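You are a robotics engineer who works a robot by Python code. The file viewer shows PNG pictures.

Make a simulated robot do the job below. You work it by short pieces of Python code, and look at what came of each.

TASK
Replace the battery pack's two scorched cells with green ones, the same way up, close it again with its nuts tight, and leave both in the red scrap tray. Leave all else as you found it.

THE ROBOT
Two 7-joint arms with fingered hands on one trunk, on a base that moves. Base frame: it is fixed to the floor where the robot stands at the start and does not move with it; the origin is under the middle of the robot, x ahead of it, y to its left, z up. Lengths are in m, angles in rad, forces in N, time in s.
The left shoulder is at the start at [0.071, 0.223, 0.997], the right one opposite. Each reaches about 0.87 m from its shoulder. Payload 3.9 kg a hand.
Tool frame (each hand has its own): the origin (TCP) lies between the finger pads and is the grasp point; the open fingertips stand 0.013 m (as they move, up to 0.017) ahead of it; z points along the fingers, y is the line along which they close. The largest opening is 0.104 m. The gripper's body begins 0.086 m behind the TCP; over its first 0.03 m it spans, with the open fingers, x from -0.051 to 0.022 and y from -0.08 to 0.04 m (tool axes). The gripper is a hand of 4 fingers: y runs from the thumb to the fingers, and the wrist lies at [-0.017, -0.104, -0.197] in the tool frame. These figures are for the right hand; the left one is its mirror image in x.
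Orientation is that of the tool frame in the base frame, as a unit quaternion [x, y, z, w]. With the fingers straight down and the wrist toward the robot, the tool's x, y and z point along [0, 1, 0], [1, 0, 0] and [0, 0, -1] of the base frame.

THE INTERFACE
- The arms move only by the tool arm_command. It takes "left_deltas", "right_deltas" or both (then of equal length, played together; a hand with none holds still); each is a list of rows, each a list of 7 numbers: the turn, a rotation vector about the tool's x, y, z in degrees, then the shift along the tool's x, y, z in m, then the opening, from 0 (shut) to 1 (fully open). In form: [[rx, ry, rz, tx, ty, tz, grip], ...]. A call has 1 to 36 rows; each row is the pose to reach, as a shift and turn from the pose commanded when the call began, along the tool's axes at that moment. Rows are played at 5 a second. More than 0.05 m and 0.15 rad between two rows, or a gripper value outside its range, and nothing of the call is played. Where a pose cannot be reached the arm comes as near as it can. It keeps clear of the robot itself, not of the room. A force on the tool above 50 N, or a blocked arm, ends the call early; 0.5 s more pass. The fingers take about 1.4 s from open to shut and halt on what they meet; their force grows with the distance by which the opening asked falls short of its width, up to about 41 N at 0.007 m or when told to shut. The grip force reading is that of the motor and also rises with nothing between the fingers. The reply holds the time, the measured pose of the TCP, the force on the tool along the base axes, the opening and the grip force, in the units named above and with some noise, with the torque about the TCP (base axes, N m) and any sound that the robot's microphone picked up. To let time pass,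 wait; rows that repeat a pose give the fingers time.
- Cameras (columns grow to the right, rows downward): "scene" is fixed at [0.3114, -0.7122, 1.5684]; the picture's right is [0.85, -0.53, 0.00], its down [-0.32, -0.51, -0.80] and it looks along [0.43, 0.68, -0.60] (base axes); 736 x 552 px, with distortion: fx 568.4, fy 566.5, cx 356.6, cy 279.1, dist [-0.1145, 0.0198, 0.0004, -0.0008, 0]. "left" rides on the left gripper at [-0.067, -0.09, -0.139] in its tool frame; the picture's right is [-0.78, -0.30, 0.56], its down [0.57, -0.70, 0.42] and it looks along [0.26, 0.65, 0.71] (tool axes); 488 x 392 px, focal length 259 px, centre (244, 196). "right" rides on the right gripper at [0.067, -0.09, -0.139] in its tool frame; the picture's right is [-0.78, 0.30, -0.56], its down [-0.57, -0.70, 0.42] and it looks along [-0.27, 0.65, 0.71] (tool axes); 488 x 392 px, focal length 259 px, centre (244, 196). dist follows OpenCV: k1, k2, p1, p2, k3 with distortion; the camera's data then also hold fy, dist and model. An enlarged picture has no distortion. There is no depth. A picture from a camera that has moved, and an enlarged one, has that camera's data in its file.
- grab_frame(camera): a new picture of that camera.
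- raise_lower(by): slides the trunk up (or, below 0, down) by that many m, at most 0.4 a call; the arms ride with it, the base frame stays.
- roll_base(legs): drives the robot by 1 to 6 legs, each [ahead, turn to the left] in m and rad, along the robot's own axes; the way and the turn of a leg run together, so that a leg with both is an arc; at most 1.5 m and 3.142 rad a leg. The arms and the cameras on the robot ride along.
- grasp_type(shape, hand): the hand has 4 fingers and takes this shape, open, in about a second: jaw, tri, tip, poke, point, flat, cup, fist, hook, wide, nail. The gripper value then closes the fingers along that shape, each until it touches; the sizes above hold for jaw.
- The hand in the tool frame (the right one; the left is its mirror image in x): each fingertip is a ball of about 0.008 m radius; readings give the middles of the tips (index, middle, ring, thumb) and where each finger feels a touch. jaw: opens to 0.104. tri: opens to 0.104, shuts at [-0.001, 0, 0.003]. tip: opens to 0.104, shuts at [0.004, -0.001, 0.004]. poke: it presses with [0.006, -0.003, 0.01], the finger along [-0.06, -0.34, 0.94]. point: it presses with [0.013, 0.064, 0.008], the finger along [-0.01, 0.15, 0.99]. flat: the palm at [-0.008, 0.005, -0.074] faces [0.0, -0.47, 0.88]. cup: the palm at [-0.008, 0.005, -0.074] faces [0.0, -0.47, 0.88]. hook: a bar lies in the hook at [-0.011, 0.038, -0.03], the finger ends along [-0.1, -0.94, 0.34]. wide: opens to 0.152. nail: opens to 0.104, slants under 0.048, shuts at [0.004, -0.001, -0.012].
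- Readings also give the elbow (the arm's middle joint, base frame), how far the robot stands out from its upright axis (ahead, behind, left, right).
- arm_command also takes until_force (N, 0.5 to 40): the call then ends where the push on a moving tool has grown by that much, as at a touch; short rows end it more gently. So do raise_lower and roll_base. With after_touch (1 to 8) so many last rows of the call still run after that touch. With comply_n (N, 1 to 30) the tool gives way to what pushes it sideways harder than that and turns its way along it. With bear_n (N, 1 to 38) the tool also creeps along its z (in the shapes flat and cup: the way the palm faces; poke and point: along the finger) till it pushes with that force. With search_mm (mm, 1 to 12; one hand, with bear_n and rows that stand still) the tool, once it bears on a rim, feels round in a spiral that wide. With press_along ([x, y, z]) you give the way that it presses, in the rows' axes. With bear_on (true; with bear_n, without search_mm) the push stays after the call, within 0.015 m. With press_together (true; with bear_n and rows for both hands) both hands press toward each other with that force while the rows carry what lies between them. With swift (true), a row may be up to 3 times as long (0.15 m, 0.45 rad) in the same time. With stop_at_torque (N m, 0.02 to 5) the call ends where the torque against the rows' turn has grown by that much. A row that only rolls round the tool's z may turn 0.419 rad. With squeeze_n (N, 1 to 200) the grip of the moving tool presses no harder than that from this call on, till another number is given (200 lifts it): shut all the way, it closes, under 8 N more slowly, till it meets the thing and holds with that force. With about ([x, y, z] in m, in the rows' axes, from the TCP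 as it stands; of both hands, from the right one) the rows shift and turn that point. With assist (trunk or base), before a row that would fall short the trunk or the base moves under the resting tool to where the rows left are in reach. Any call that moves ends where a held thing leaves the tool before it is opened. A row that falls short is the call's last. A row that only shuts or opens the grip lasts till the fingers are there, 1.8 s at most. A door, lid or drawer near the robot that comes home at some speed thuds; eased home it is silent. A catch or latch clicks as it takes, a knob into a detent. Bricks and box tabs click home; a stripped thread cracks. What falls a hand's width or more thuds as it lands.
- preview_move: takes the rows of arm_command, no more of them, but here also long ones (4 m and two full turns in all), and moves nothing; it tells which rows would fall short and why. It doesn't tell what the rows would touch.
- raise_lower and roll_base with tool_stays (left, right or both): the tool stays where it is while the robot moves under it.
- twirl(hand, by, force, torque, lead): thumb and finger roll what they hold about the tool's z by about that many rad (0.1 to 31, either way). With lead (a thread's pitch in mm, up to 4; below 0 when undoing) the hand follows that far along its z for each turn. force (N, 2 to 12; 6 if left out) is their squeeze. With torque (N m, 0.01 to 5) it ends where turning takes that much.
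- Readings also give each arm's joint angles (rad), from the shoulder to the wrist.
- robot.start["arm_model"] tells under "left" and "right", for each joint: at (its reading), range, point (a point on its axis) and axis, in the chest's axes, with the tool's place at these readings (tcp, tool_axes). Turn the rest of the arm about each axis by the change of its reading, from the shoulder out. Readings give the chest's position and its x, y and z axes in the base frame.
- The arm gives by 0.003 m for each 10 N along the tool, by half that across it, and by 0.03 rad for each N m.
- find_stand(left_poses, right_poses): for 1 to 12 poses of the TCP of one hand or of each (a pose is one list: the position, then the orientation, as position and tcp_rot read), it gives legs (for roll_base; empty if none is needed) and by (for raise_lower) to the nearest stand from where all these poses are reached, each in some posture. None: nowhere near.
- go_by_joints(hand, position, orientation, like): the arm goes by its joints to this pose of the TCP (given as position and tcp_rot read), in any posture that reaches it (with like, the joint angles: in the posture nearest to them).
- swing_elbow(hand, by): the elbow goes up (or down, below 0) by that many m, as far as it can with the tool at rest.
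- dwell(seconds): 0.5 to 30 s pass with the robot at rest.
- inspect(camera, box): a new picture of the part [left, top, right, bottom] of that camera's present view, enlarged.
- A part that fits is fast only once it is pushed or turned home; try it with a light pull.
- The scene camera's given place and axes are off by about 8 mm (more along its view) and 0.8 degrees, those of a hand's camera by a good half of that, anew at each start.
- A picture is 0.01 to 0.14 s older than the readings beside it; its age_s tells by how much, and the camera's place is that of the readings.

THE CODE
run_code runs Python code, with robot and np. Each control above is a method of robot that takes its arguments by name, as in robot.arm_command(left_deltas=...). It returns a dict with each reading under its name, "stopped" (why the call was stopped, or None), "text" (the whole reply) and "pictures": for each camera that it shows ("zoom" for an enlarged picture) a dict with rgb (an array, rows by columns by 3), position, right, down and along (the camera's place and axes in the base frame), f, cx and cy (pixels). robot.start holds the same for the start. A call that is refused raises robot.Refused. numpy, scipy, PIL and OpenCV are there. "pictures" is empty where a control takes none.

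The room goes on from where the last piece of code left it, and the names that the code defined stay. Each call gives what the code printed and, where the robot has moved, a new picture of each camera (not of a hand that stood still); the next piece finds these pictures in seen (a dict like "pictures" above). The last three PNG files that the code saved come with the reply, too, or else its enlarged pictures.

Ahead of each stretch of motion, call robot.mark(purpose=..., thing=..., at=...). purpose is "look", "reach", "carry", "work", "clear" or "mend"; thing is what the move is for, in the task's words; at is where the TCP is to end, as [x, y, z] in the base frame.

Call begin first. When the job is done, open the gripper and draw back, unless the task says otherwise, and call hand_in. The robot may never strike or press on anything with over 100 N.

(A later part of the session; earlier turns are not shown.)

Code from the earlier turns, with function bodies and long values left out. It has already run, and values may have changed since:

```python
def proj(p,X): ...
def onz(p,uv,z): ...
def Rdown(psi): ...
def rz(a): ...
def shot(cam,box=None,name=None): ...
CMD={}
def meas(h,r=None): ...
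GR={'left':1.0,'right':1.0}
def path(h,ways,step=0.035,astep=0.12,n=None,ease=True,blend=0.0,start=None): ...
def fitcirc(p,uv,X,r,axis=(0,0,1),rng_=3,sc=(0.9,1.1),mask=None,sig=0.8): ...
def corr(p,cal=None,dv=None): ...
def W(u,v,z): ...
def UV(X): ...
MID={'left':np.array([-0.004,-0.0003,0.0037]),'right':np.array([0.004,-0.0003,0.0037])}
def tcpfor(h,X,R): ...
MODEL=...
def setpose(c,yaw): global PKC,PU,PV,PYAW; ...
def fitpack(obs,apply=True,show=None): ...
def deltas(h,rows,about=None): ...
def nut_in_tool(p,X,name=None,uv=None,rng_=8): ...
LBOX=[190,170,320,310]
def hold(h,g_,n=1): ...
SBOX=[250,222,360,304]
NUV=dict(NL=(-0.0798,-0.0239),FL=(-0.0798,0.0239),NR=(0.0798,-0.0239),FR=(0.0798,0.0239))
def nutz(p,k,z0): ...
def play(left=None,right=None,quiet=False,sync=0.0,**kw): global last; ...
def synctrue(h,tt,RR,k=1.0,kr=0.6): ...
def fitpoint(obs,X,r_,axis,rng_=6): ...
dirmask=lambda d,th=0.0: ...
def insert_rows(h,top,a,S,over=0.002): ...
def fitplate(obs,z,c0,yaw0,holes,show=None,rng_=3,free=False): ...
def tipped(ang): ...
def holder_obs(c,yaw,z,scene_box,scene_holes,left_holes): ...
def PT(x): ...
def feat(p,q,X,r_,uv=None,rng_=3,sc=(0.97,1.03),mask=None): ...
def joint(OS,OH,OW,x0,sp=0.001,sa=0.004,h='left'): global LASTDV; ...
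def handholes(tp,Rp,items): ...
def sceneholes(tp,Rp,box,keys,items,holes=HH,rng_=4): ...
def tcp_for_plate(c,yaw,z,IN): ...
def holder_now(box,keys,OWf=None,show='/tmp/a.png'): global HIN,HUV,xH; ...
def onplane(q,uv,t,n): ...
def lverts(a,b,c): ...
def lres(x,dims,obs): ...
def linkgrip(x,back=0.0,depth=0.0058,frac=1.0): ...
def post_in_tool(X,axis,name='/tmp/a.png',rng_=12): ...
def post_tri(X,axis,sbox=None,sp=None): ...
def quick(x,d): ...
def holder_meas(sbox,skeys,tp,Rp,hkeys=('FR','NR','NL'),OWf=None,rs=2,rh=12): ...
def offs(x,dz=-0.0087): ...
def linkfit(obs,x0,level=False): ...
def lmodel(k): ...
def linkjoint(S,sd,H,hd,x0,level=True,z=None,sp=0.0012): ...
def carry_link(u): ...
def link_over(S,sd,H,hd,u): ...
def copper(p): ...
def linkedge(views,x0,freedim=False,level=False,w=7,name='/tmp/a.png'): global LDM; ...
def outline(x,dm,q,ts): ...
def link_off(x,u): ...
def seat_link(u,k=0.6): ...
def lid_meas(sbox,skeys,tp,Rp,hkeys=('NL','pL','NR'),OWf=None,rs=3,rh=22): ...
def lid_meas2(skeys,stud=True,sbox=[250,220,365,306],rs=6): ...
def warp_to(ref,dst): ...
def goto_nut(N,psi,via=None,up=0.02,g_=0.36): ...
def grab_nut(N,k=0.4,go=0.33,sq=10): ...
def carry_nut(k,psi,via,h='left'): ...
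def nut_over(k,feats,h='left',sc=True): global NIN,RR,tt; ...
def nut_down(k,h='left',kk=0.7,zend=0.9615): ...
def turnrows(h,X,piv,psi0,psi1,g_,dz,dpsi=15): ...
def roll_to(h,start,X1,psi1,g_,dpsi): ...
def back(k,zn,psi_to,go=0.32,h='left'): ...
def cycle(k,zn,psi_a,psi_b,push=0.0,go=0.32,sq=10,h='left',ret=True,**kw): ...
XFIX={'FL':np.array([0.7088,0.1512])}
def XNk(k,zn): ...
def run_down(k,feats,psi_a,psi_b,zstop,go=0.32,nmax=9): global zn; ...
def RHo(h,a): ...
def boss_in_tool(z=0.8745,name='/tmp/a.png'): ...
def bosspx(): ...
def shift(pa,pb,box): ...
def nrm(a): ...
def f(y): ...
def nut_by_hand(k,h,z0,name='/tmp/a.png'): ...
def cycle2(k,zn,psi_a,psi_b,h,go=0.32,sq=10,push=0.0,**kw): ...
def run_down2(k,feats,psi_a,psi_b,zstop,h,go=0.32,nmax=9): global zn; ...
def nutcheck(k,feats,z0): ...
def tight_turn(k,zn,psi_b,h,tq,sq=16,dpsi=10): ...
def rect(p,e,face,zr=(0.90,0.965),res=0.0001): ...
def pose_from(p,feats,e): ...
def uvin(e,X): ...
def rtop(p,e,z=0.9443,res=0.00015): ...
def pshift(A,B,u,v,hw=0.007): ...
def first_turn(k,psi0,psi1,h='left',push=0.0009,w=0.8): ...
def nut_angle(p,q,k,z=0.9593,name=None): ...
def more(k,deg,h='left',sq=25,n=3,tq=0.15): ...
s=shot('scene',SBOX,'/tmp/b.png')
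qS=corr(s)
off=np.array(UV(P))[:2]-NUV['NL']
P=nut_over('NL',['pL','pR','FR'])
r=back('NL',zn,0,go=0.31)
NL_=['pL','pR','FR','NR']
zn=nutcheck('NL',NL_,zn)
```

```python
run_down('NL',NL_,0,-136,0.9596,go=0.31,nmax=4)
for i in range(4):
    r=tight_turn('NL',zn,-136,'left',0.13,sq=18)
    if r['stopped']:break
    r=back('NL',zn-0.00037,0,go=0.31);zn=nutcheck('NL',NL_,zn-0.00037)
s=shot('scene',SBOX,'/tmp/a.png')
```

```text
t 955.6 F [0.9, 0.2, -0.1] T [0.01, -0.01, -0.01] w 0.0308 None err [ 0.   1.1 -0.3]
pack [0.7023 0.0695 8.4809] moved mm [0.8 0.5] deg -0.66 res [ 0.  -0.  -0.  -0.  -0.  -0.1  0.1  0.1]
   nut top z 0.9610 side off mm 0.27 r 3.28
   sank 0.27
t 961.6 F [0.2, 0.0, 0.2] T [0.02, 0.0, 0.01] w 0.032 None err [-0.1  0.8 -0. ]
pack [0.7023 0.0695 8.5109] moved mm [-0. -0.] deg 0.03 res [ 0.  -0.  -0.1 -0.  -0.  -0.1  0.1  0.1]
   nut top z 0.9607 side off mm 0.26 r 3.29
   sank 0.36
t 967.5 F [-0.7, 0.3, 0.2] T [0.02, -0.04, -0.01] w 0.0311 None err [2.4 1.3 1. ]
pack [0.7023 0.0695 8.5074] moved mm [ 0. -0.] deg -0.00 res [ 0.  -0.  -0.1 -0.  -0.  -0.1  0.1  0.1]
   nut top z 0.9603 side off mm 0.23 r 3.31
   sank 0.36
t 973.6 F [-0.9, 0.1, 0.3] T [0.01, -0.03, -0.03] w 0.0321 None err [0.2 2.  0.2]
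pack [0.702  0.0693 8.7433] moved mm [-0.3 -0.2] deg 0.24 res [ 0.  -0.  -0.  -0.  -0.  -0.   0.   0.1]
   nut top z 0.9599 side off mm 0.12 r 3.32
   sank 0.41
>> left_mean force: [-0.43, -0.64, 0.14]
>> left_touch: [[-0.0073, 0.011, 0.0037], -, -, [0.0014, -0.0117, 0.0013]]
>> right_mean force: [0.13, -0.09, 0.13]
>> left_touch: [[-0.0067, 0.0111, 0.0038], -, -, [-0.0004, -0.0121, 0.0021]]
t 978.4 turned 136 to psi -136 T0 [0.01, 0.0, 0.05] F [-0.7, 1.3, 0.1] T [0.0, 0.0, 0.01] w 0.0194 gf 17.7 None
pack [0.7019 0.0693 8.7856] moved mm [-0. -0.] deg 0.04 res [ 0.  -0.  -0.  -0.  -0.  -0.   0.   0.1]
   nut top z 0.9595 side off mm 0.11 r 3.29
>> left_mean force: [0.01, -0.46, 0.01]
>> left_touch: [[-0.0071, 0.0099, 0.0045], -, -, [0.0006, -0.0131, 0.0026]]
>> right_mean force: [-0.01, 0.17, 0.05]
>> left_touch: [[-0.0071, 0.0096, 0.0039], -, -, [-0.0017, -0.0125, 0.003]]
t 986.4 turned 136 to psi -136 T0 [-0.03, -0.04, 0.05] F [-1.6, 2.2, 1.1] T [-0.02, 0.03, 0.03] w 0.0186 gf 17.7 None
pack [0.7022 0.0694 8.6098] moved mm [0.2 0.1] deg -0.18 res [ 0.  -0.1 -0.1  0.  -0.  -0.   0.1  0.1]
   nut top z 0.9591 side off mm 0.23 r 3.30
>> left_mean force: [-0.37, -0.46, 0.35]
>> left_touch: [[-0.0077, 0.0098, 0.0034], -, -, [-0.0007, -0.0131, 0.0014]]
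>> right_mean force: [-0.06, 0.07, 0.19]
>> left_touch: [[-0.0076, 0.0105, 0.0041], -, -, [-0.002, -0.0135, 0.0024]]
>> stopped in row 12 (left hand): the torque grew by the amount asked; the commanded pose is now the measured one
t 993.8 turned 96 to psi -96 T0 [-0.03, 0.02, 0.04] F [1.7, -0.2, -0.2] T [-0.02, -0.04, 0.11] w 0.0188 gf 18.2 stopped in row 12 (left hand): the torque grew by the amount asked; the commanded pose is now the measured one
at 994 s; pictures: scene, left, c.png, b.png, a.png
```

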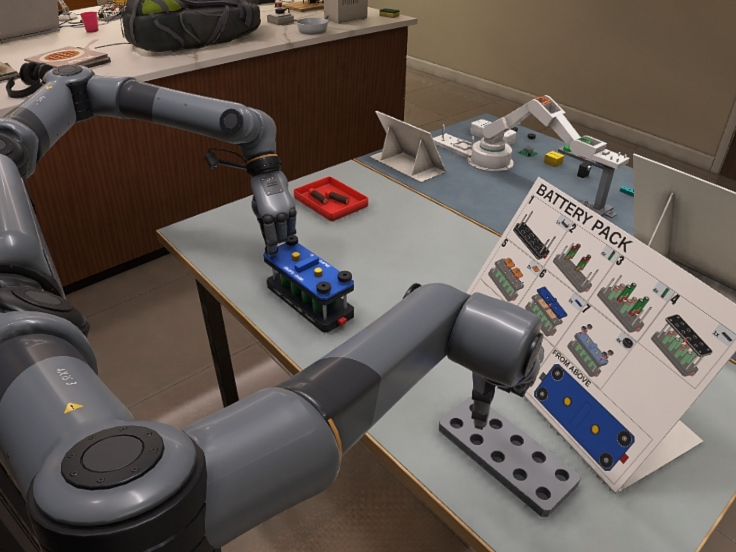

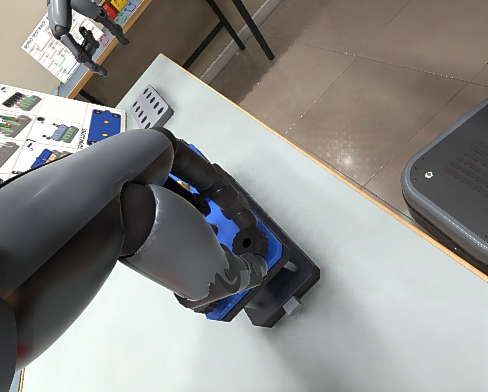

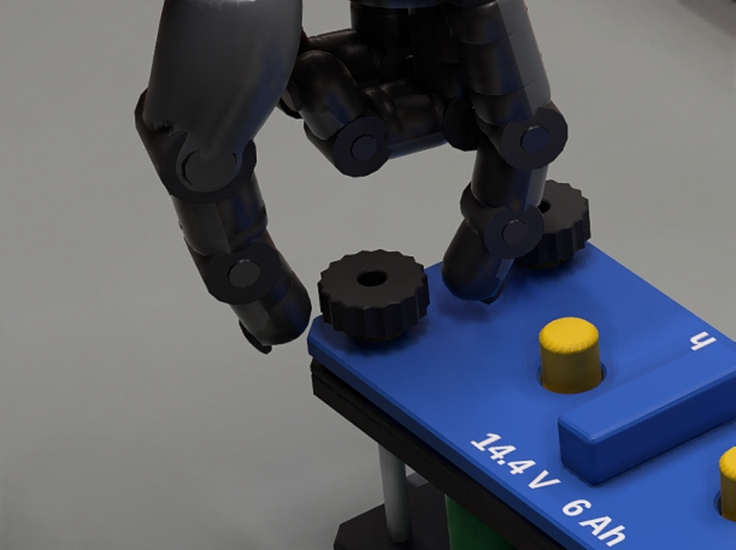

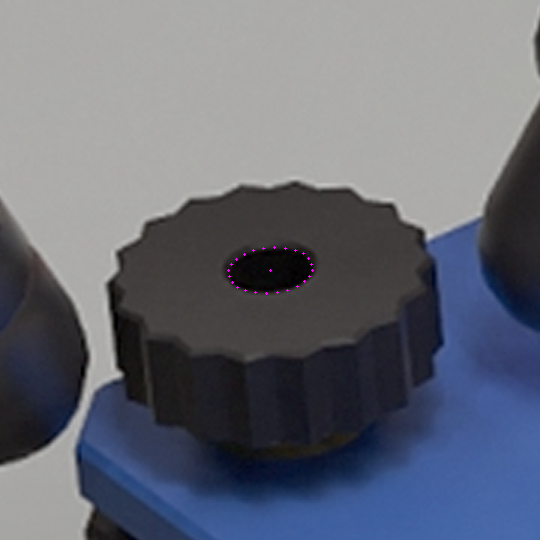

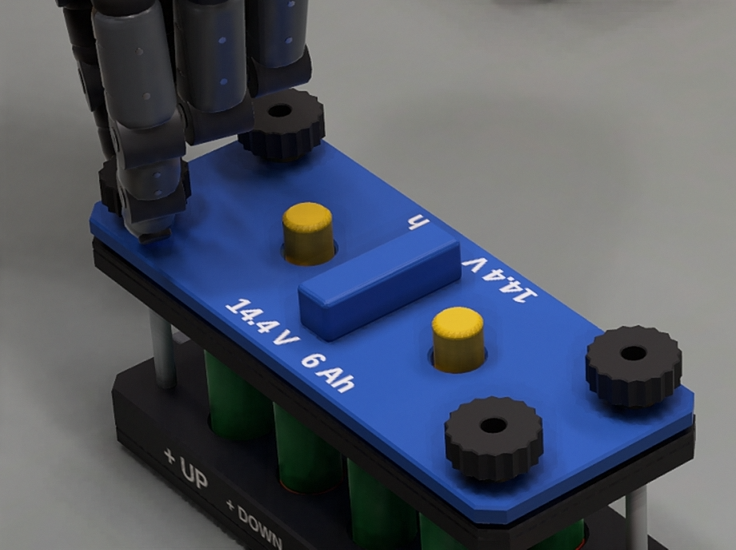

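```python
robot.mark(purpose='work',thing='near-left nut',at=[float(x) for x in CMD['left'][0]])
r=more('NL',14)
```

```text
>> left_touch: [[-0.0082, 0.0113, 0.0041], -, -, [-0.0016, -0.0133, 0.0026]]
>> stopped in row 3 (left hand): the torque grew by the amount asked; the commanded pose is now the measured one
t 995.1 psi -105.7 F [-0.2, -0.8, 1.0] T [0.0, 0.01, 0.21] w 0.018 gf 25.2 stopped in row 3 (left hand): the torque grew by the amount asked; the commanded pose is now the measured one
at 995 s; pictures: scene, left
```

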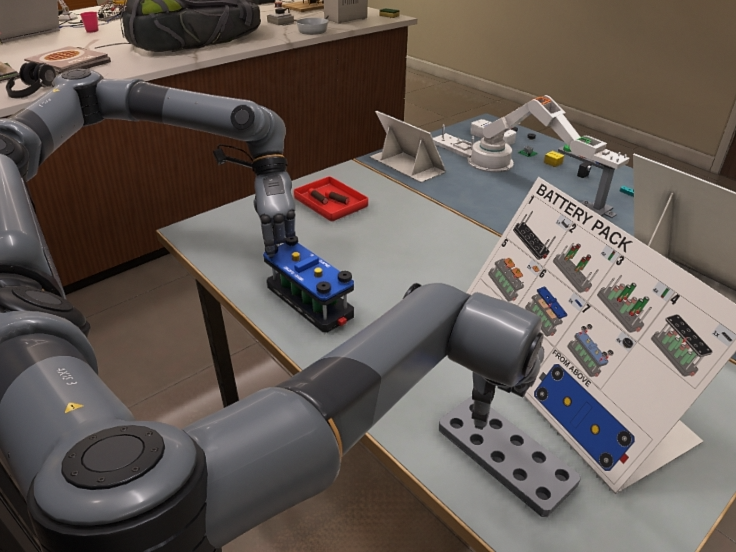

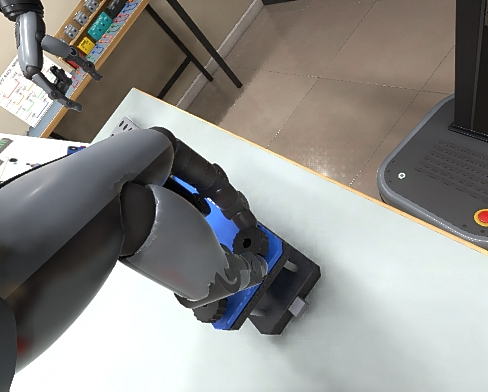

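```python
s=shot('scene',SBOX,'/tmp/a.png')
x=fitpack([(s,{f:None for f in ['pL','pR','FR','NR']})],apply=False);print(x,PKC,PYAW)
```

```text
pack [0.7022 0.0694 8.5755] moved mm [0. 0.] deg -0.03 res [ 0.  -0.  -0.   0.  -0.  -0.1  0.1  0.1]
[0.7022 0.0694 8.5755] [0.7022 0.0694 0.    ] 8.609799278187253
at 995 s; pictures: a.png
```

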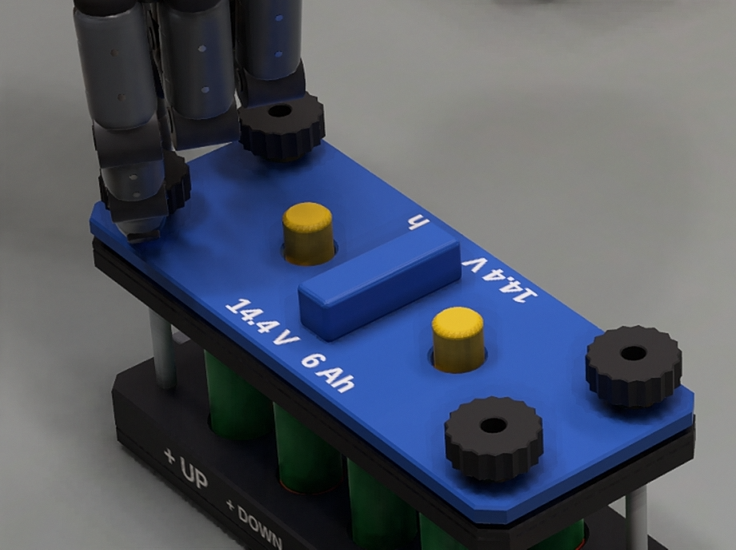

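```python
h='left'
XFIX['FL']=W(*NUV['FL'],0)[:2];zn=0.9590
R1=Rdown(2);p1=tcpfor(h,XNk('FL',zn),R1)
p0,R0=CMD[h]
robot.mark(purpose='reach',thing='far-left nut',at=[float(x) for x in p1])
rows=hold(h,0.31)
GR[h]=0.31
rows+=path(h,[(p0+[0,0,0.014],R0,0.31),(p0+[0.003,0.001,0.028],Rdown(-98),0.31),(p1+[0,0,0.028],Rdown(-6),0.31),(p1+[0,0,0.014],R1,0.31),(p1,R1,0.31)],step=0.012,astep=0.14)
print(len(rows),p0,p1)
print(robot.preview_move(left_deltas=deltas(h,rows))['text'][:300])
```

```text
19 [0.6681 0.1417 0.9586] [0.7144 0.156  0.9587]
every row is in reach
left fingertips at the last pose, as now bent (base frame): [[0.731, 0.15, 0.956], [0.713, 0.169, 1.016], [0.71, 0.188, 1.023], [0.698, 0.156, 0.956]]
at 995 s; pictures: scene
```

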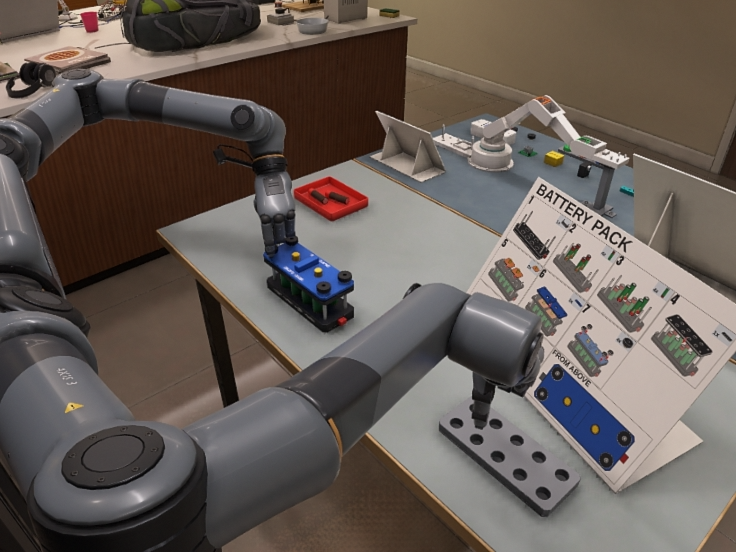

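```python
r=play(left=rows,quiet=False)
s=shot('left',LBOX,'/tmp/a.png');s2=shot('scene',SBOX,'/tmp/b.png')
try: print(nut_in_tool(s,W(*NUV['FL'],zn)))
except Exception as e: print(e)
```

```text
left err mm [ 1.   1.8 -1.1] deg [-0.57 -0.09 -0.38]
left [0.7154 0.1578 0.9576] F [0.5, 0.5, 0.8] T [0.03, 0.0, 0.01] w 0.032 gf 0.1 q [1.222, 1.344, -1.426, 2.278, 0.766, -1.129, 1.487]
stopped: None t 1000.2
nut top seen at [0.713  0.1524 0.959 ] r 3.37 off mm [-0.8  0.5  0. ] in tool [-5.6 -2.6 -0.9]
[0.713  0.1524 0.959 ]
at 1000 s; pictures: scene, left, a.png, b.png
```

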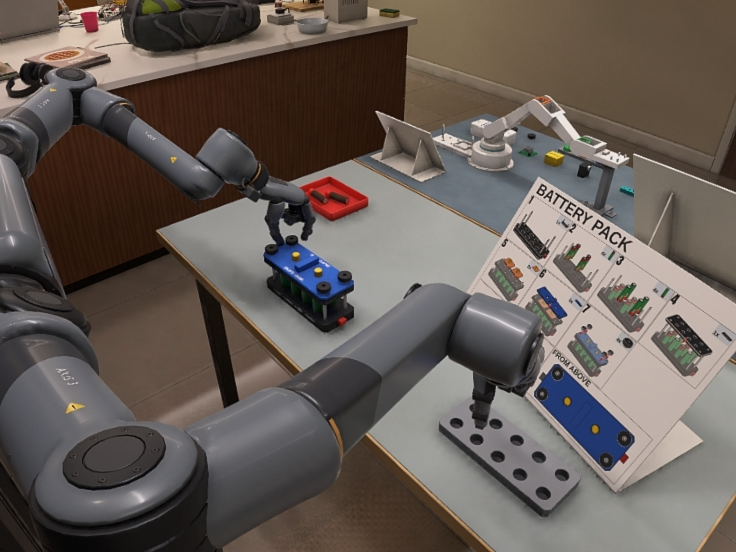

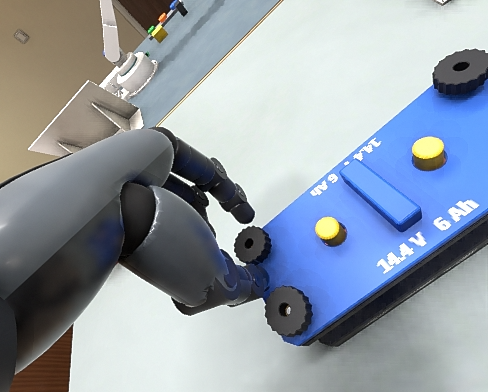

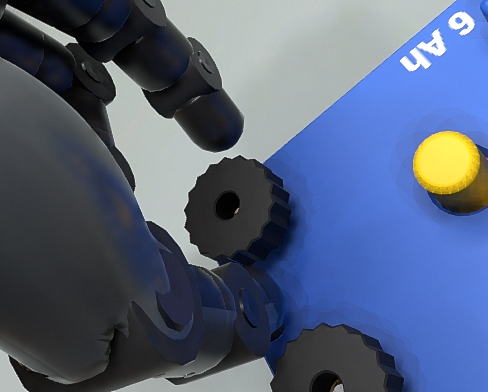

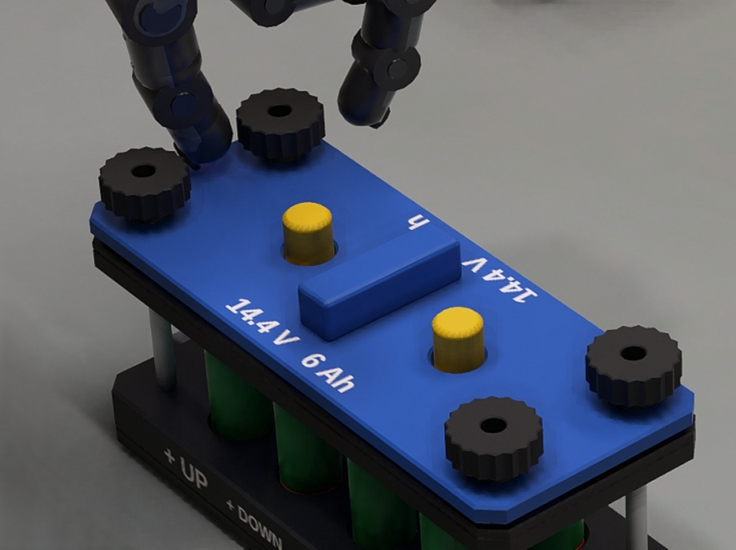

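```python
print(MID, meas('left'),CMD['left'])
```

```text
{'left': array([-0.0041, -0.0007,  0.0037]), 'right': array([ 0.004 , -0.0003,  0.0037])} (array([0.7154, 0.1578, 0.9576]), array([[-0.0283,  0.9996,  0.0016],
       [ 0.9996,  0.0283, -0.0099],
       [-0.0099,  0.0013, -0.9999]])) (array([0.7144, 0.156 , 0.9587]), array([[-0.0349,  0.9994,  0.    ],
       [ 0.9994,  0.0349,  0.    ],
       [ 0.    ,  0.    , -1.    ]]))
at 1000 s; pictures: none, as the robot has not moved
```

```python
h='left'
synctrue(h,*meas(h),k=1.0,kr=0.7)
XFIX['FL']=np.array([0.7135,0.1521])
robot.mark(purpose='work',thing='far-left nut',at=[float(x) for x in tcpfor(h,XNk('FL',zn),Rdown(-136))])
r=play(left=[(tcpfor(h,XNk('FL',zn),Rdown(2)),Rdown(2),0.27)],quiet=True)
r=tight_turn('FL',zn,-136,h,0.15,sq=22)
```

```text
>> left_touch: [[-0.0084, 0.0106, 0.0032], -, -, [-0.0009, -0.0125, 0.0018]]
>> left_mean force: [-1.2, -0.11, -0.05]
>> left_touch: [[-0.0082, 0.0106, 0.0036], -, -, [0.0004, -0.012, 0.0019]]
>> right_mean force: [-0.11, 0.16, 0.01]
>> stopped in row 9 (left hand): the held thing left the tool; the commanded pose is now the measured one
t 1004.2 turned 67 to psi -65 T0 [0.02, -0.01, 0.1] F [0.8, -0.2, 0.0] T [0.0, -0.02, -0.01] w 0.0092 gf 6.9 stopped in row 9 (left hand): the held thing left the tool; the commanded pose is now the measured one
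at 1004 s; pictures: scene, left
```

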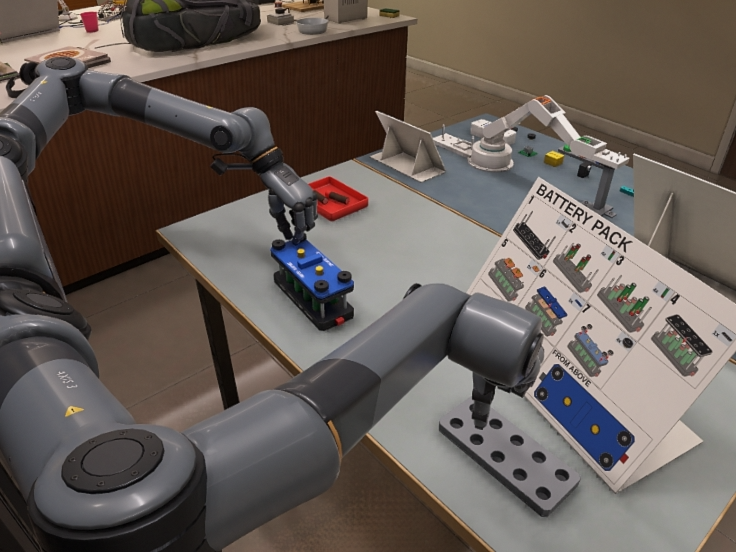

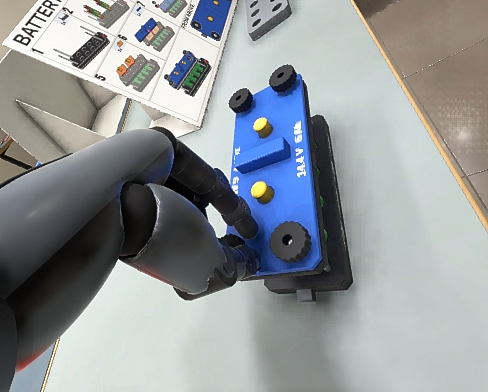

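```python
s=shot('scene',[250,215,370,335],'/tmp/a.png');s2=shot('left',[170,130,370,320],'/tmp/b.png')
print(r['text'])
print(MODEL)
q=corr(s)
for k in MODEL: print(k,proj(q,W(*MODEL[k][:3])))
```

```text
time_s: 1004.2
left_position: [0.7176, 0.1527, 0.9612]
left_tcp_rot: [0.976, 0.218, 0.002, 0.005]
left_ft_force: [0.8, -0.2, 0.0]
left_wrist_torque: [0.0, -0.02, -0.01]
left_gripper_width: 0.0092
left_gripper_force: 6.9
left_shape: tip
left_fingertips: [[-0.0081, 0.0095, 0.0044], [0.0111, -0.0034, -0.046], [0.0301, -0.0068, -0.0546], [-0.0001, -0.0099, 0.0012]]
left_joint angles: [1.323, 1.389, -1.381, 2.03, 1.841, -0.721, -0.333]
left_elbow: [0.414, 0.462, 1.241]
right_position: [0.7288, -0.3875, 0.9973]
right_tcp_rot: [0.537, 0.843, 0.003, 0.002]
right_ft_force: [0.0, -0.8, 0.4]
right_wrist_torque: [-0.02, 0.0, 0.02]
right_gripper_width: 0.0644
right_gripper_force: 0.0
right_shape: tip
right_fingertips: [[0.0098, 0.038, 0.0041], [-0.0112, -0.0038, -0.046], [-0.0298, -0.0068, -0.0541], [-0.0002, -0.0406, 0.0022]]
right_joint angles: [0.915, 1.81, -1.035, 1.972, 1.785, -0.695, -0.033]
right_elbow: [0.2978, -0.4998, 1.2629]
left joints allow a turn about the tool's z of: [2.967, -2.793]
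trunk travel left (down, up): [-0.638, 0.302]
robot x, y, heading: [0.1636, 0.003, 0.001]
stands out: [0.612, 0.235, 0.535, 0.572]
chest position: [0.1684, 0.0001, 1.1862]
chest axes: [[1.0, 0.0015, 0.0001], [-0.0015, 1.0, 0.0001], [-0.0001, -0.0001, 1.0]]
stopped in row 9 (left hand): the held thing left the tool; the commanded pose is now the measured one
{'FL': (-0.0798, 0.0239, 0.9591, 0.0032), 'NL': (-0.0798, -0.0239, np.float64(0.9583654504043336), 0.0032), 'FR': (0.0798, 0.0239, 0.9591, 0.0032), 'NR': (0.0798, -0.0239, 0.9588, 0.0032), 'pL': (np.float64(-0.03436195274247279), np.float64(-0.00011550813379954377), 0.9556, 0.0068), 'pR': (np.float64(0.0338680267411925), np.float64(0.0001450439875213868), 0.9556, 0.0068), 'NL1': (-0.0798, -0.0239, np.float64(0.9589654504043337), 0.0032), 'sNL': (-0.0798, -0.0239, 0.9524, 0.0022), 'sFL': (-0.0798, 0.0239, 0.9524, 0.0022), 'sNR': (0.0798, -0.0239, 0.9524, 0.0022), 'sFR': (0.0798, 0.0239, 0.9524, 0.0022), 'cn1': (np.float64(-0.05074637019762659), np.float64(-0.016929067080486308), 0.9341, 0.007), 'cn2': (np.float64(-0.01674559749442937), np.float64(-0.01598821579500666), 0.9341, 0.007), 'cn3': (np.float64(0.017118833123069048), np.float64(-0.016306505929602144), 0.9341, 0.007), 'cn4': (np.float64(0.049835436389203465), np.float64(-0.01723577267165551), 0.9341, 0.007), 'cf1': (np.float64(-0.050912113753242914), np.float64(0.016764493561928915), 0.9341, 0.007), 'cf2': (np.float64(-0.016542550231297675), np.float64(0.016850372919983172), 0.9341, 0.007), 'cf3': (np.float64(0.01700604484474052), np.float64(0.016980426660157297), 0.9341, 0.007), 'cf4': (np.float64(0.051155611787546185), np.float64(0.0169096818470698), 0.9341, 0.007), 'kn3': (0.017, -0.0169, 0.8822, 0.0094), 'kn2': (-0.017, -0.0169, 0.8822, 0.0094)}
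FL [284.8623 107.418 ]
NL [192.2821 149.759 ]
FR [526.5228 273.1477]
NR [430.9788 322.8835]
pL [303.3644 179.9671]
pR [406.2195 252.2876]
NL1 [192.1524 148.5618]
sNL [193.5669 161.6183]
sFL [285.9381 120.5873]
sNR [431.5664 336.1707]
sFR [526.745  286.9077]
cn1 [250.9233 220.8756]
cn2 [301.1101 255.7682]
cn3 [350.5208 293.0799]
cn4 [398.9029 331.1851]
cf1 [315.4811 190.5573]
cf2 [364.9398 225.4748]
cf3 [415.1624 260.8254]
cf4 [467.8897 298.4147]
kn3 [355.9305 393.7445]
kn2 [307.0127 355.7531]
at 1004 s; pictures: a.png, b.png
```

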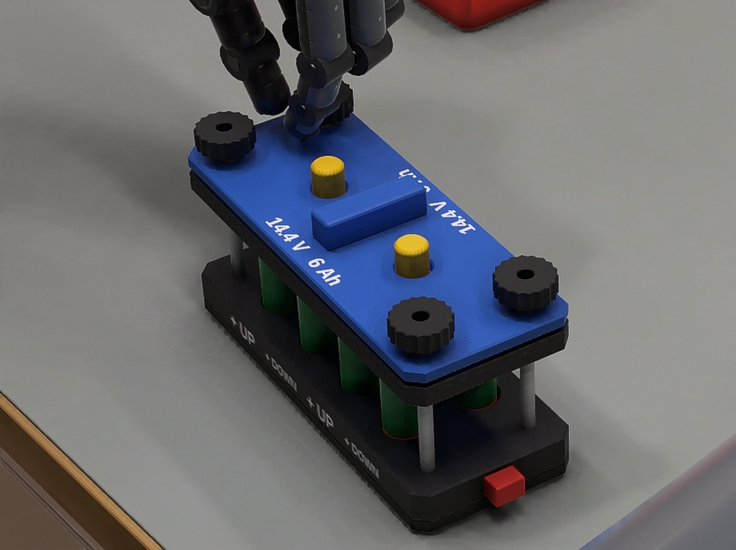

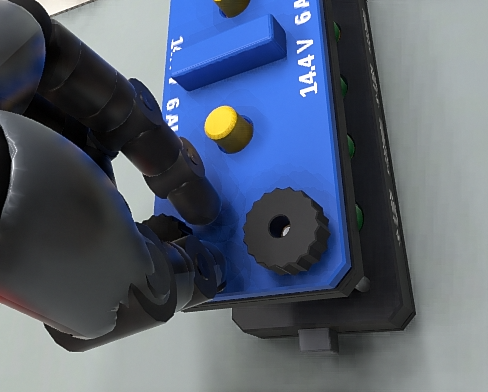

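```python
old=(PKC.copy(),PYAW)
MODEL['NL']=(-0.0798,-0.0239,0.9588,0.0032)
x=fitpack([(s,{'NL':(224,128),'pL':(328,166),'pR':(412,244),'FR':(525,274),'NR':(420,316)})],show='/tmp/c.png')
print(W(*NUV['FL'],0),W(*NUV['FR'],0),W(*NUV['NL'],0),W(*NUV['NR'],0))
p,R=meas('left');
for t in r['left_fingertips']:print(p+R@np.array(t))
```

```text
pack [0.711  0.0734 1.4053] moved mm [8.9 4. ] deg -7.20 res [ 0.1  0.1 -0.2  0.   0.4 -0.1 -0.2 -0.1 -0.1  0. ]
[0.733  0.1537 0.    ] [ 0.7369 -0.0058  0.    ] [0.6852 0.1525 0.    ] [ 0.6891 -0.007   0.    ]
[0.7143 0.1406 0.9569]
[0.7259 0.1609 1.0072]
[0.7416 0.1721 1.0158]
[0.7133 0.1616 0.9599]
at 1004 s; pictures: c.png
```

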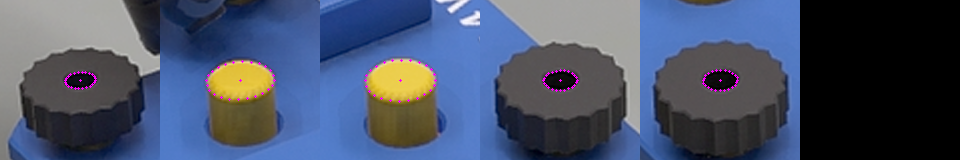

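```python
h='left'
CMD[h]=meas(h)
XFIX['FL']=W(*NUV['FL'],0)[:2]+[-0.0003,0.0002];zn=0.9588
R1=Rdown(-7);p1=tcpfor(h,XNk('FL',zn),R1)
p0,R0=CMD[h]
robot.mark(purpose='mend',thing='far-left nut',at=[float(x) for x in p1])
GR[h]=0.09
rows=path(h,[(p0+[0,0,0.014],R0,0.12),(p0+[0.003,0.001,0.022],Rdown(-55),0.25),(p1+[0,0,0.024],Rdown(-14),0.31),(p1+[0,0,0.014],R1,0.31),(p1,R1,0.31)],step=0.012,astep=0.14)
print(len(rows),p0,p1)
assert robot.preview_move(left_deltas=deltas(h,rows))['text'].startswith('every')
r=play(left=rows,quiet=False)
s=shot('left',LBOX,'/tmp/a.png');s2=shot('scene',SBOX,'/tmp/b.png')
print(nut_in_tool(s,W(*NUV['FL'],zn)))
```

```text
11 [0.7176 0.1527 0.9612] [0.7339 0.1579 0.9585]
left err mm [-1.1 -0.4 -1.9] deg [0.26 0.23 0.03]
left [0.7328 0.1575 0.9566] F [-0.2, 0.2, 0.2] T [0.01, 0.01, -0.02] w 0.0313 gf 0.0 q [1.286, 1.347, -1.484, 2.211, 0.827, -0.99, 1.311]
stopped: None t 1006.8
nut top seen at [0.7319 0.1536 0.9588] r 3.39 off mm [-1.  -0.1  0. ] in tool [-4.3 -0.8 -2.6]
[0.7319 0.1536 0.9588]
at 1007 s; pictures: scene, left, a.png, b.png
```

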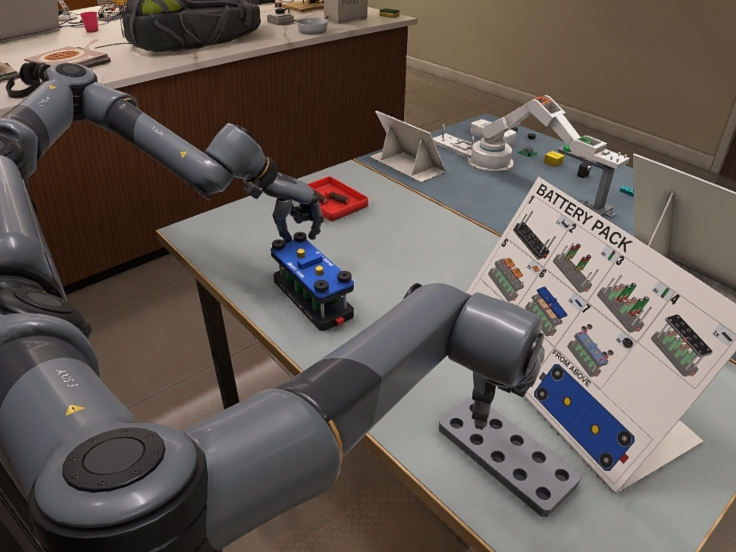

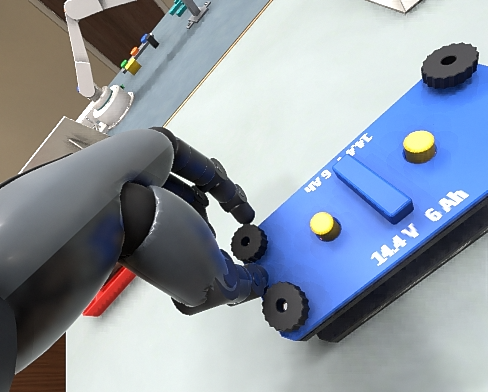

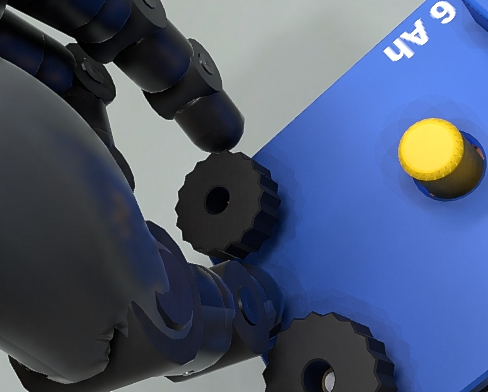

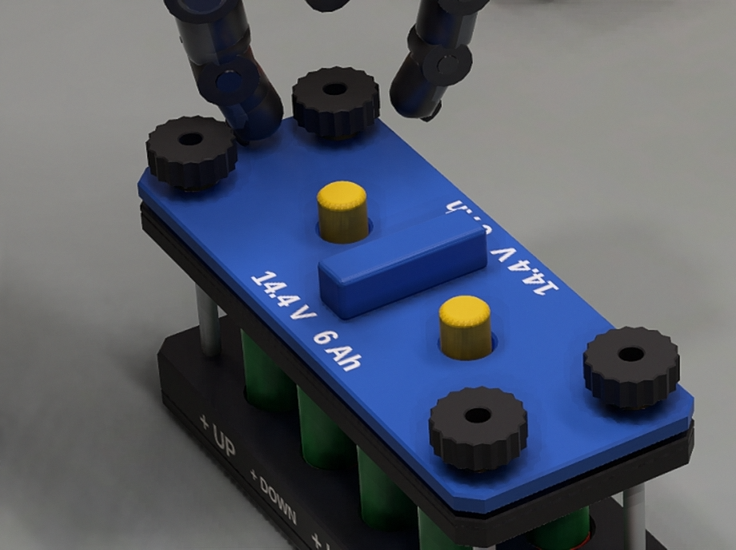

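```python
h='left'
synctrue(h,*meas(h),k=1.0,kr=0.7)
XFIX['FL']=np.array([0.7321,0.1536])
robot.mark(purpose='work',thing='far-left nut',at=[float(x) for x in tcpfor(h,XNk('FL',zn),Rdown(-21))])
R1=Rdown(-7);p1=tcpfor(h,XNk('FL',zn),R1)
r=play(left=[(p1,R1,0.27),(p1,R1,0.05)],quiet=True,squeeze_n=20)
print(r['left_ft_force'],r['left_wrist_torque'],r['left_gripper_width'],r['left_gripper_force'],meas(h)[0])
r=more('FL',14,sq=22,tq=0.14)
s=shot('scene',SBOX,'/tmp/a.png')
x=fitpack([(s,{f:None for f in ['pL','pR','FR','NR']})],apply=False)
```

```text
>> left_touch: [[-0.0072, 0.0108, 0.0043], -, -, [0.0006, -0.0116, 0.0019]]
[-0.4, -2.5, 0.8] [0.0, -0.02, 0.05] 0.0169 19.5 [0.7336 0.1579 0.9581]
>> left_touch: [[-0.0078, 0.0114, 0.0038], -, -, [-0.0016, -0.0134, 0.003]]
>> stopped in row 3 (left hand): the torque grew by the amount asked; the commanded pose is now the measured one
t 1009.7 psi -20.4 F [-0.5, 0.4, 1.3] T [0.04, -0.01, 0.2] w 0.0169 gf 21.7 stopped in row 3 (left hand): the torque grew by the amount asked; the commanded pose is now the measured one
pack [0.7111 0.0733 1.3921] moved mm [ 0.1 -0.1] deg -0.01 res [-0.1  0.   0.4 -0.1 -0.2 -0.1 -0.1  0.1]
at 1010 s; pictures: scene, left, a.png
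```

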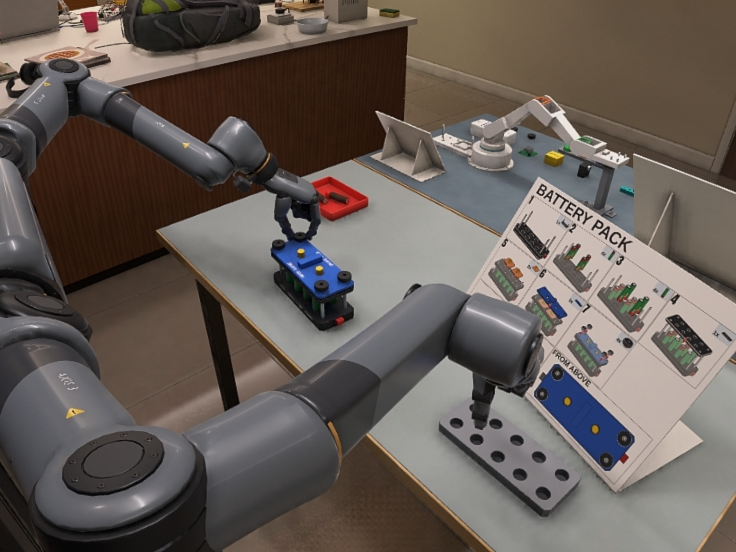

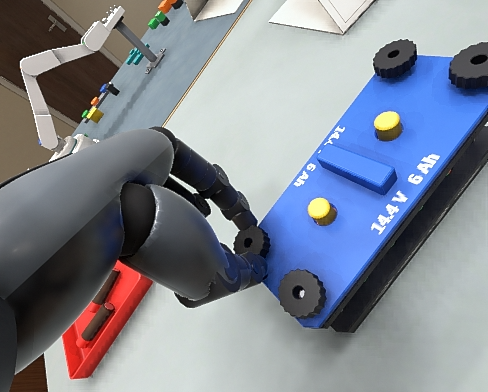

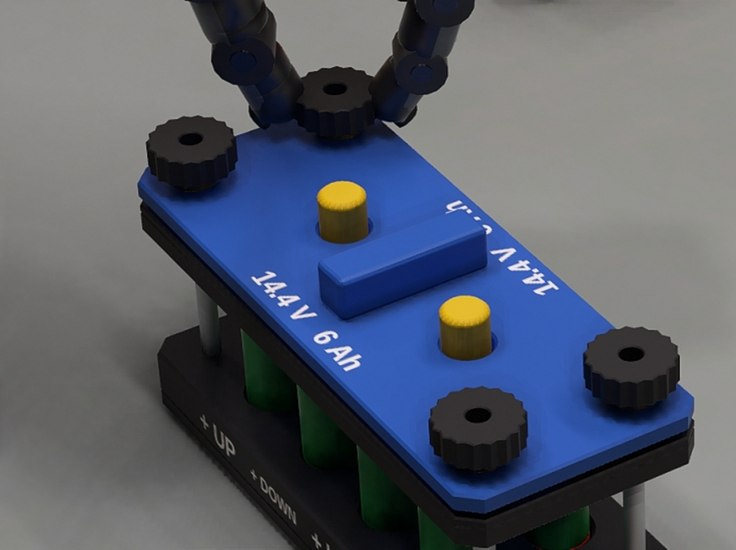

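```python
h='left'
CMD[h]=meas(h)
XFIX['FR']=W(*NUV['FR'],0)[:2]+[-0.0006,0.0];zn=0.9589
R1=Rdown(-7);p1=tcpfor(h,XNk('FR',zn),R1)
p0,R0=CMD[h]
robot.mark(purpose='reach',thing='far-right nut',at=[float(x) for x in p1])
rows=hold(h,0.31);GR[h]=0.31
rows+=path(h,[(p0+[0,0,0.016],R0,0.31)],n=2)
st=rows[-1][:2]
rows+=path(h,[(p0+[0,-0.012,0.032],Rdown(-18),0.31),(p1+[0,0.012,0.032],R1,0.31),(p1+[0,0,0.017],R1,0.31)],step=0.028,astep=0.14,start=st,blend=0.3)
st=rows[-1][:2]
rows+=path(h,[(p1+[0,0,0.0005],R1,0.31)],n=3,start=st)
print(len(rows),p0,p1)
assert robot.preview_move(left_deltas=deltas(h,rows))['text'].startswith('every')
r=play(left=rows,quiet=False)
s=shot('left',LBOX,'/tmp/a.png');s2=shot('scene',SBOX,'/tmp/b.png')
Xn=nut_in_tool(s,W(*NUV['FR'],zn))
```

```text
14 [0.7349 0.1584 0.9596] [ 0.7375 -0.0019  0.9586]
left err mm [ 0.9 -0.   0. ] deg [ 0.09  0.08 -0.29]
left [ 0.7384 -0.0019  0.9591] F [0.1, 0.5, 0.0] T [0.03, 0.04, -0.01] w 0.0309 gf 0.0 q [1.456, 0.871, -1.525, 2.021, 0.841, -1.204, 1.532]
stopped: None t 1013.7
nut top seen at [ 0.7373 -0.0055  0.9589] r 3.35 off mm [0.4 0.4 0. ] in tool [-3.9 -0.  -0.2]
at 1014 s; pictures: scene, left, a.png, b.png
```

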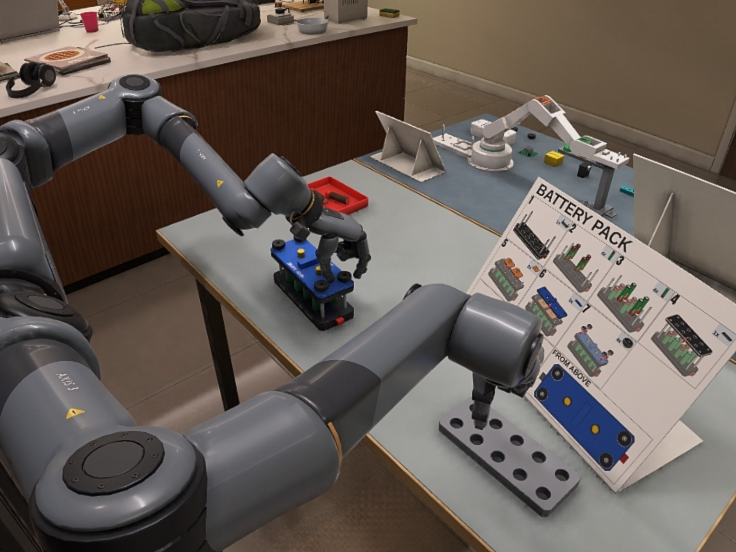

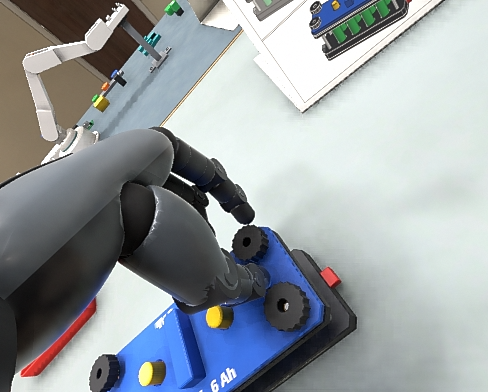

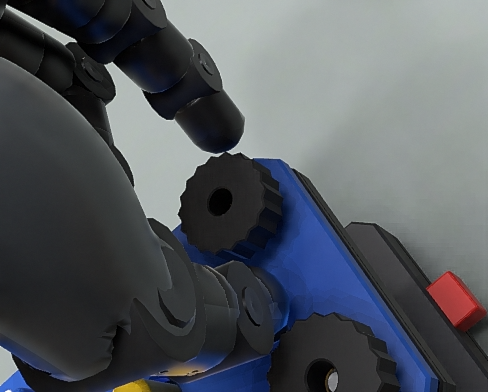

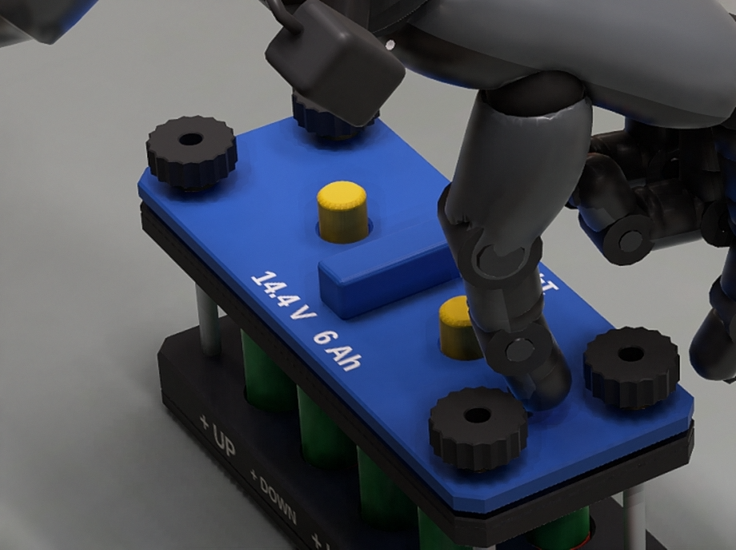

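```python
h='left'
robot.mark(purpose='work',thing='far-right nut',at=[float(x) for x in CMD[h][0]])
r=play(left=hold(h,0.05),quiet=True,squeeze_n=20)
print(r['left_ft_force'],r['left_wrist_torque'],r['left_gripper_width'],r['left_gripper_force'],meas(h)[0])
r=more('FR',15,sq=22,tq=0.15)
s=shot('scene',SBOX,'/tmp/a.png')
x=fitpack([(s,{f:None for f in ['pL','NL','NR']})],apply=False)
```

```text
>> left_mean force: [0.31, -0.7, 0.12]
>> left_touch: [[-0.0071, 0.0112, 0.0042], -, -, [0.0004, -0.0122, 0.0039]]
>> right_mean force: [0.11, 0.03, 0.07]
[1.0, -1.3, 0.3] [-0.01, -0.01, 0.16] 0.0185 20.1 [ 0.7371 -0.0021  0.9575]
>> left_touch: [[-0.0079, 0.0104, 0.0042], -, -, [-0.002, -0.012, 0.0026]]
>> stopped in row 3 (left hand): the torque grew by the amount asked; the commanded pose is now the measured one
t 1016.3 psi -21.1 F [-0.6, 0.5, 0.8] T [0.03, -0.01, 0.25] w 0.0174 gf 22.2 stopped in row 3 (left hand): the torque grew by the amount asked; the commanded pose is now the measured one
pack [0.7112 0.0733 1.3956] moved mm [ 0.1 -0. ] deg -0.01 res [-0.1 -0.1  0.1  0.   0.   0. ]
at 1016 s; pictures: scene, left, a.png
```

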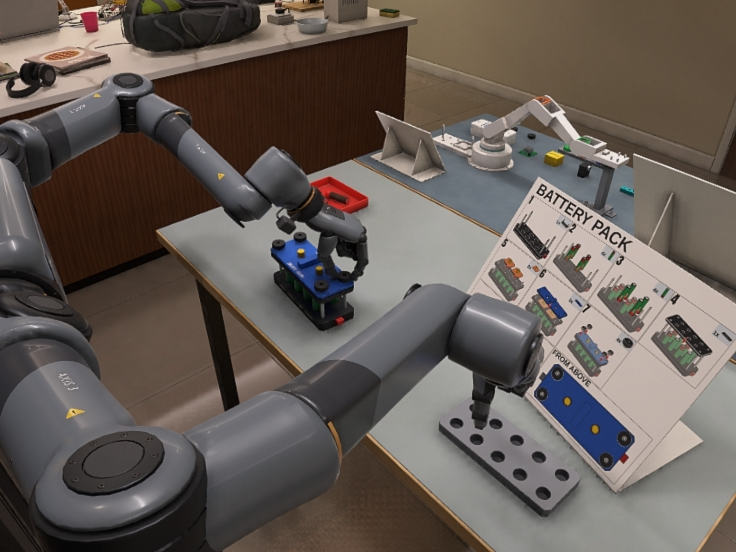

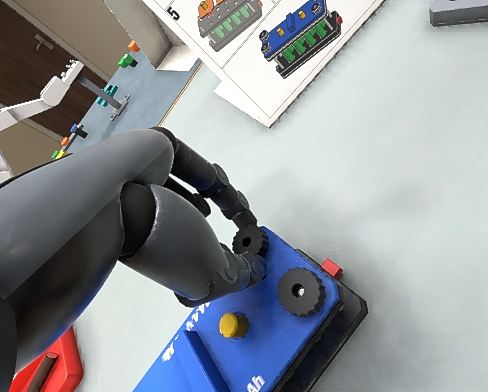

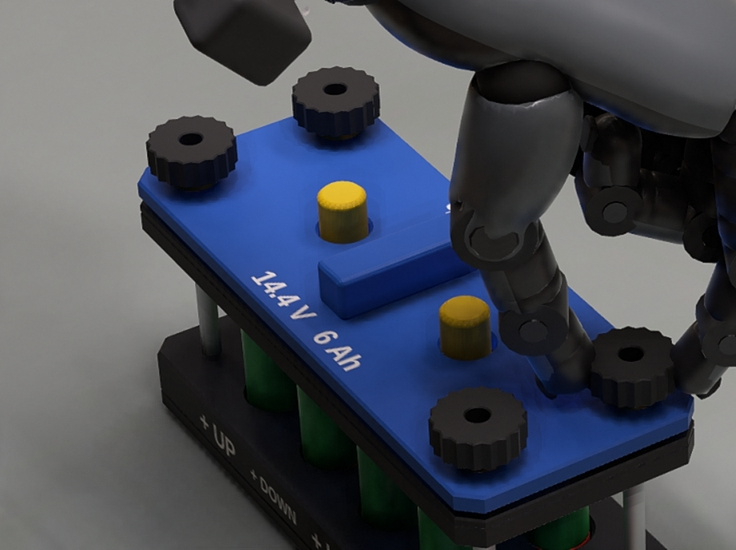

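```python
h='left'
CMD[h]=meas(h);p0,R0=CMD[h]
pe=np.array([0.60,0.22,1.09])
robot.mark(purpose='clear',thing='battery pack',at=[float(x) for x in pe])
rows=hold(h,0.31);GR[h]=0.31
rows+=path(h,[(p0+[0,0,0.018],R0,0.31)],n=2);st=rows[-1][:2]
rows+=path(h,[(p0+[-0.005,0.01,0.06],R0,0.4),(pe,Rdown(-25),1.0)],step=0.035,astep=0.12,start=st,blend=0.8)
print(len(rows))
assert robot.preview_move(left_deltas=deltas(h,rows))['text'].startswith('every')
r=play(left=rows,quiet=False,squeeze_n=200)
s=shot('scene',[250,222,370,336],'/tmp/a.png')
x=fitpack([(s,{f:None for f in ['pL','pR','FL','NL','FR','NR']})])
for k in ['NL','FL','NR','FR']:
    print(k,end='');nutcheck(k,['pL','pR','FL','NL','FR','NR'],0.9588)
s=shot('scene',[250,222,370,336],'/tmp/f1.png');s=shot('scene',[285,165,385,235],'/tmp/f2.png');s=shot('scene',[420,170,730,530],'/tmp/f3.png')
```

```text
13
Traceback (most recent call last):
  File "code247", line 9, in <module>
    assert robot.preview_move(left_deltas=deltas(h,rows))['text'].startswith('every')
           ~~~~~~~~~~~~~~~~~~~~~~~~~~~~~~~~~~~~~~~~~~~~~~~~~~~~~~~~~~~~~~~~~^^^^^^^^^
AssertionError
at 1016 s; pictures: scene
```

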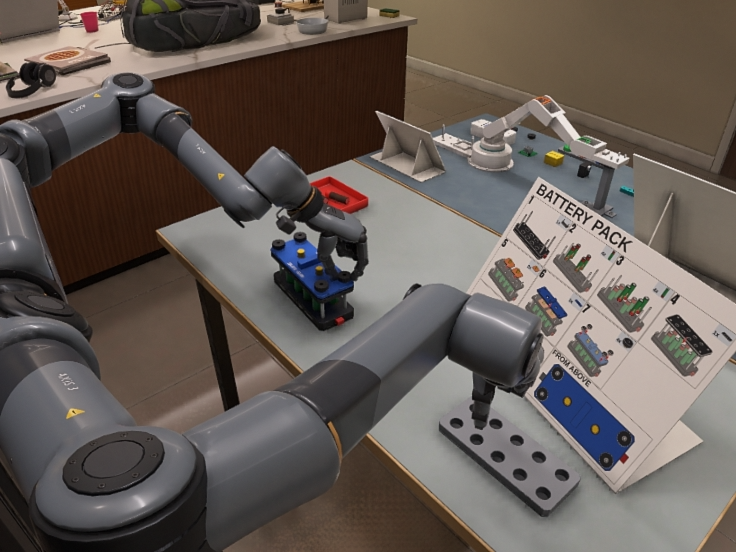

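```python
print(robot.preview_move(left_deltas=deltas(h,rows))['text'][:500])
from scipy.spatial.transform import Rotation as Rot
def mk(pe,Re):
    GR[h]=0.31
    rows=hold(h,0.31)
    rows+=path(h,[(p0+[0,0,0.018],R0,0.31)],n=2);st=rows[-1][:2]
    rows+=path(h,[(p0+[-0.003,0.01,0.055],R0,0.4),(pe,Re,1.0)],step=0.035,astep=0.12,start=st,blend=0.8)
    return rows
for pe,Re in [([0.66,0.24,1.06],Rdown(-25)),([0.68,0.26,1.07],Rdown(-35)),([0.66,0.25,1.08],Rot.from_rotvec([0,-0.35,0]).as_matrix()@Rdown(-25))]:
    rr=mk(np.array(pe),Re);print(pe,len(rr),robot.preview_move(left_deltas=deltas(h,rr))['text'][:200])
```

```text
left hand would fall short: row 12, 13 (row 12: joint 4, 6 at its end (1 is at the shoulder); short by 0.011 m and 0.017 rad; another posture of the arm reaches the last pose; with assist the robot looks for a place from which the rows are in reach)
left fingertips at the last pose, as now bent (base frame): [[0.612, 0.206, 1.086], [0.604, 0.231, 1.148], [0.61, 0.249, 1.153], [0.585, 0.227, 1.087]]
[0.66, 0.24, 1.06] 13 every row is in reach
left fingertips at the last pose, as now bent (base frame): [[0.672, 0.225, 1.056], [0.664, 0.25, 1.118], [0.67, 0.269, 1.123], [0.645, 0.246, 1.057]]
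[0.68, 0.26, 1.07] 13 every row is in reach
left fingertips at the last pose, as now bent (base frame): [[0.69, 0.243, 1.066], [0.686, 0.269, 1.128], [0.695, 0.287, 1.133], [0.666, 0.269, 1.067]]
[0.66, 0.25, 1.08] 13 every row is in reach
left fingertips at the last pose, as now bent (base frame): [[0.673, 0.235, 1.08], [0.644, 0.26, 1.135], [0.648, 0.279, 1.142], [0.647, 0.256, 1.071]]
at 1016 s; pictures: scene
```

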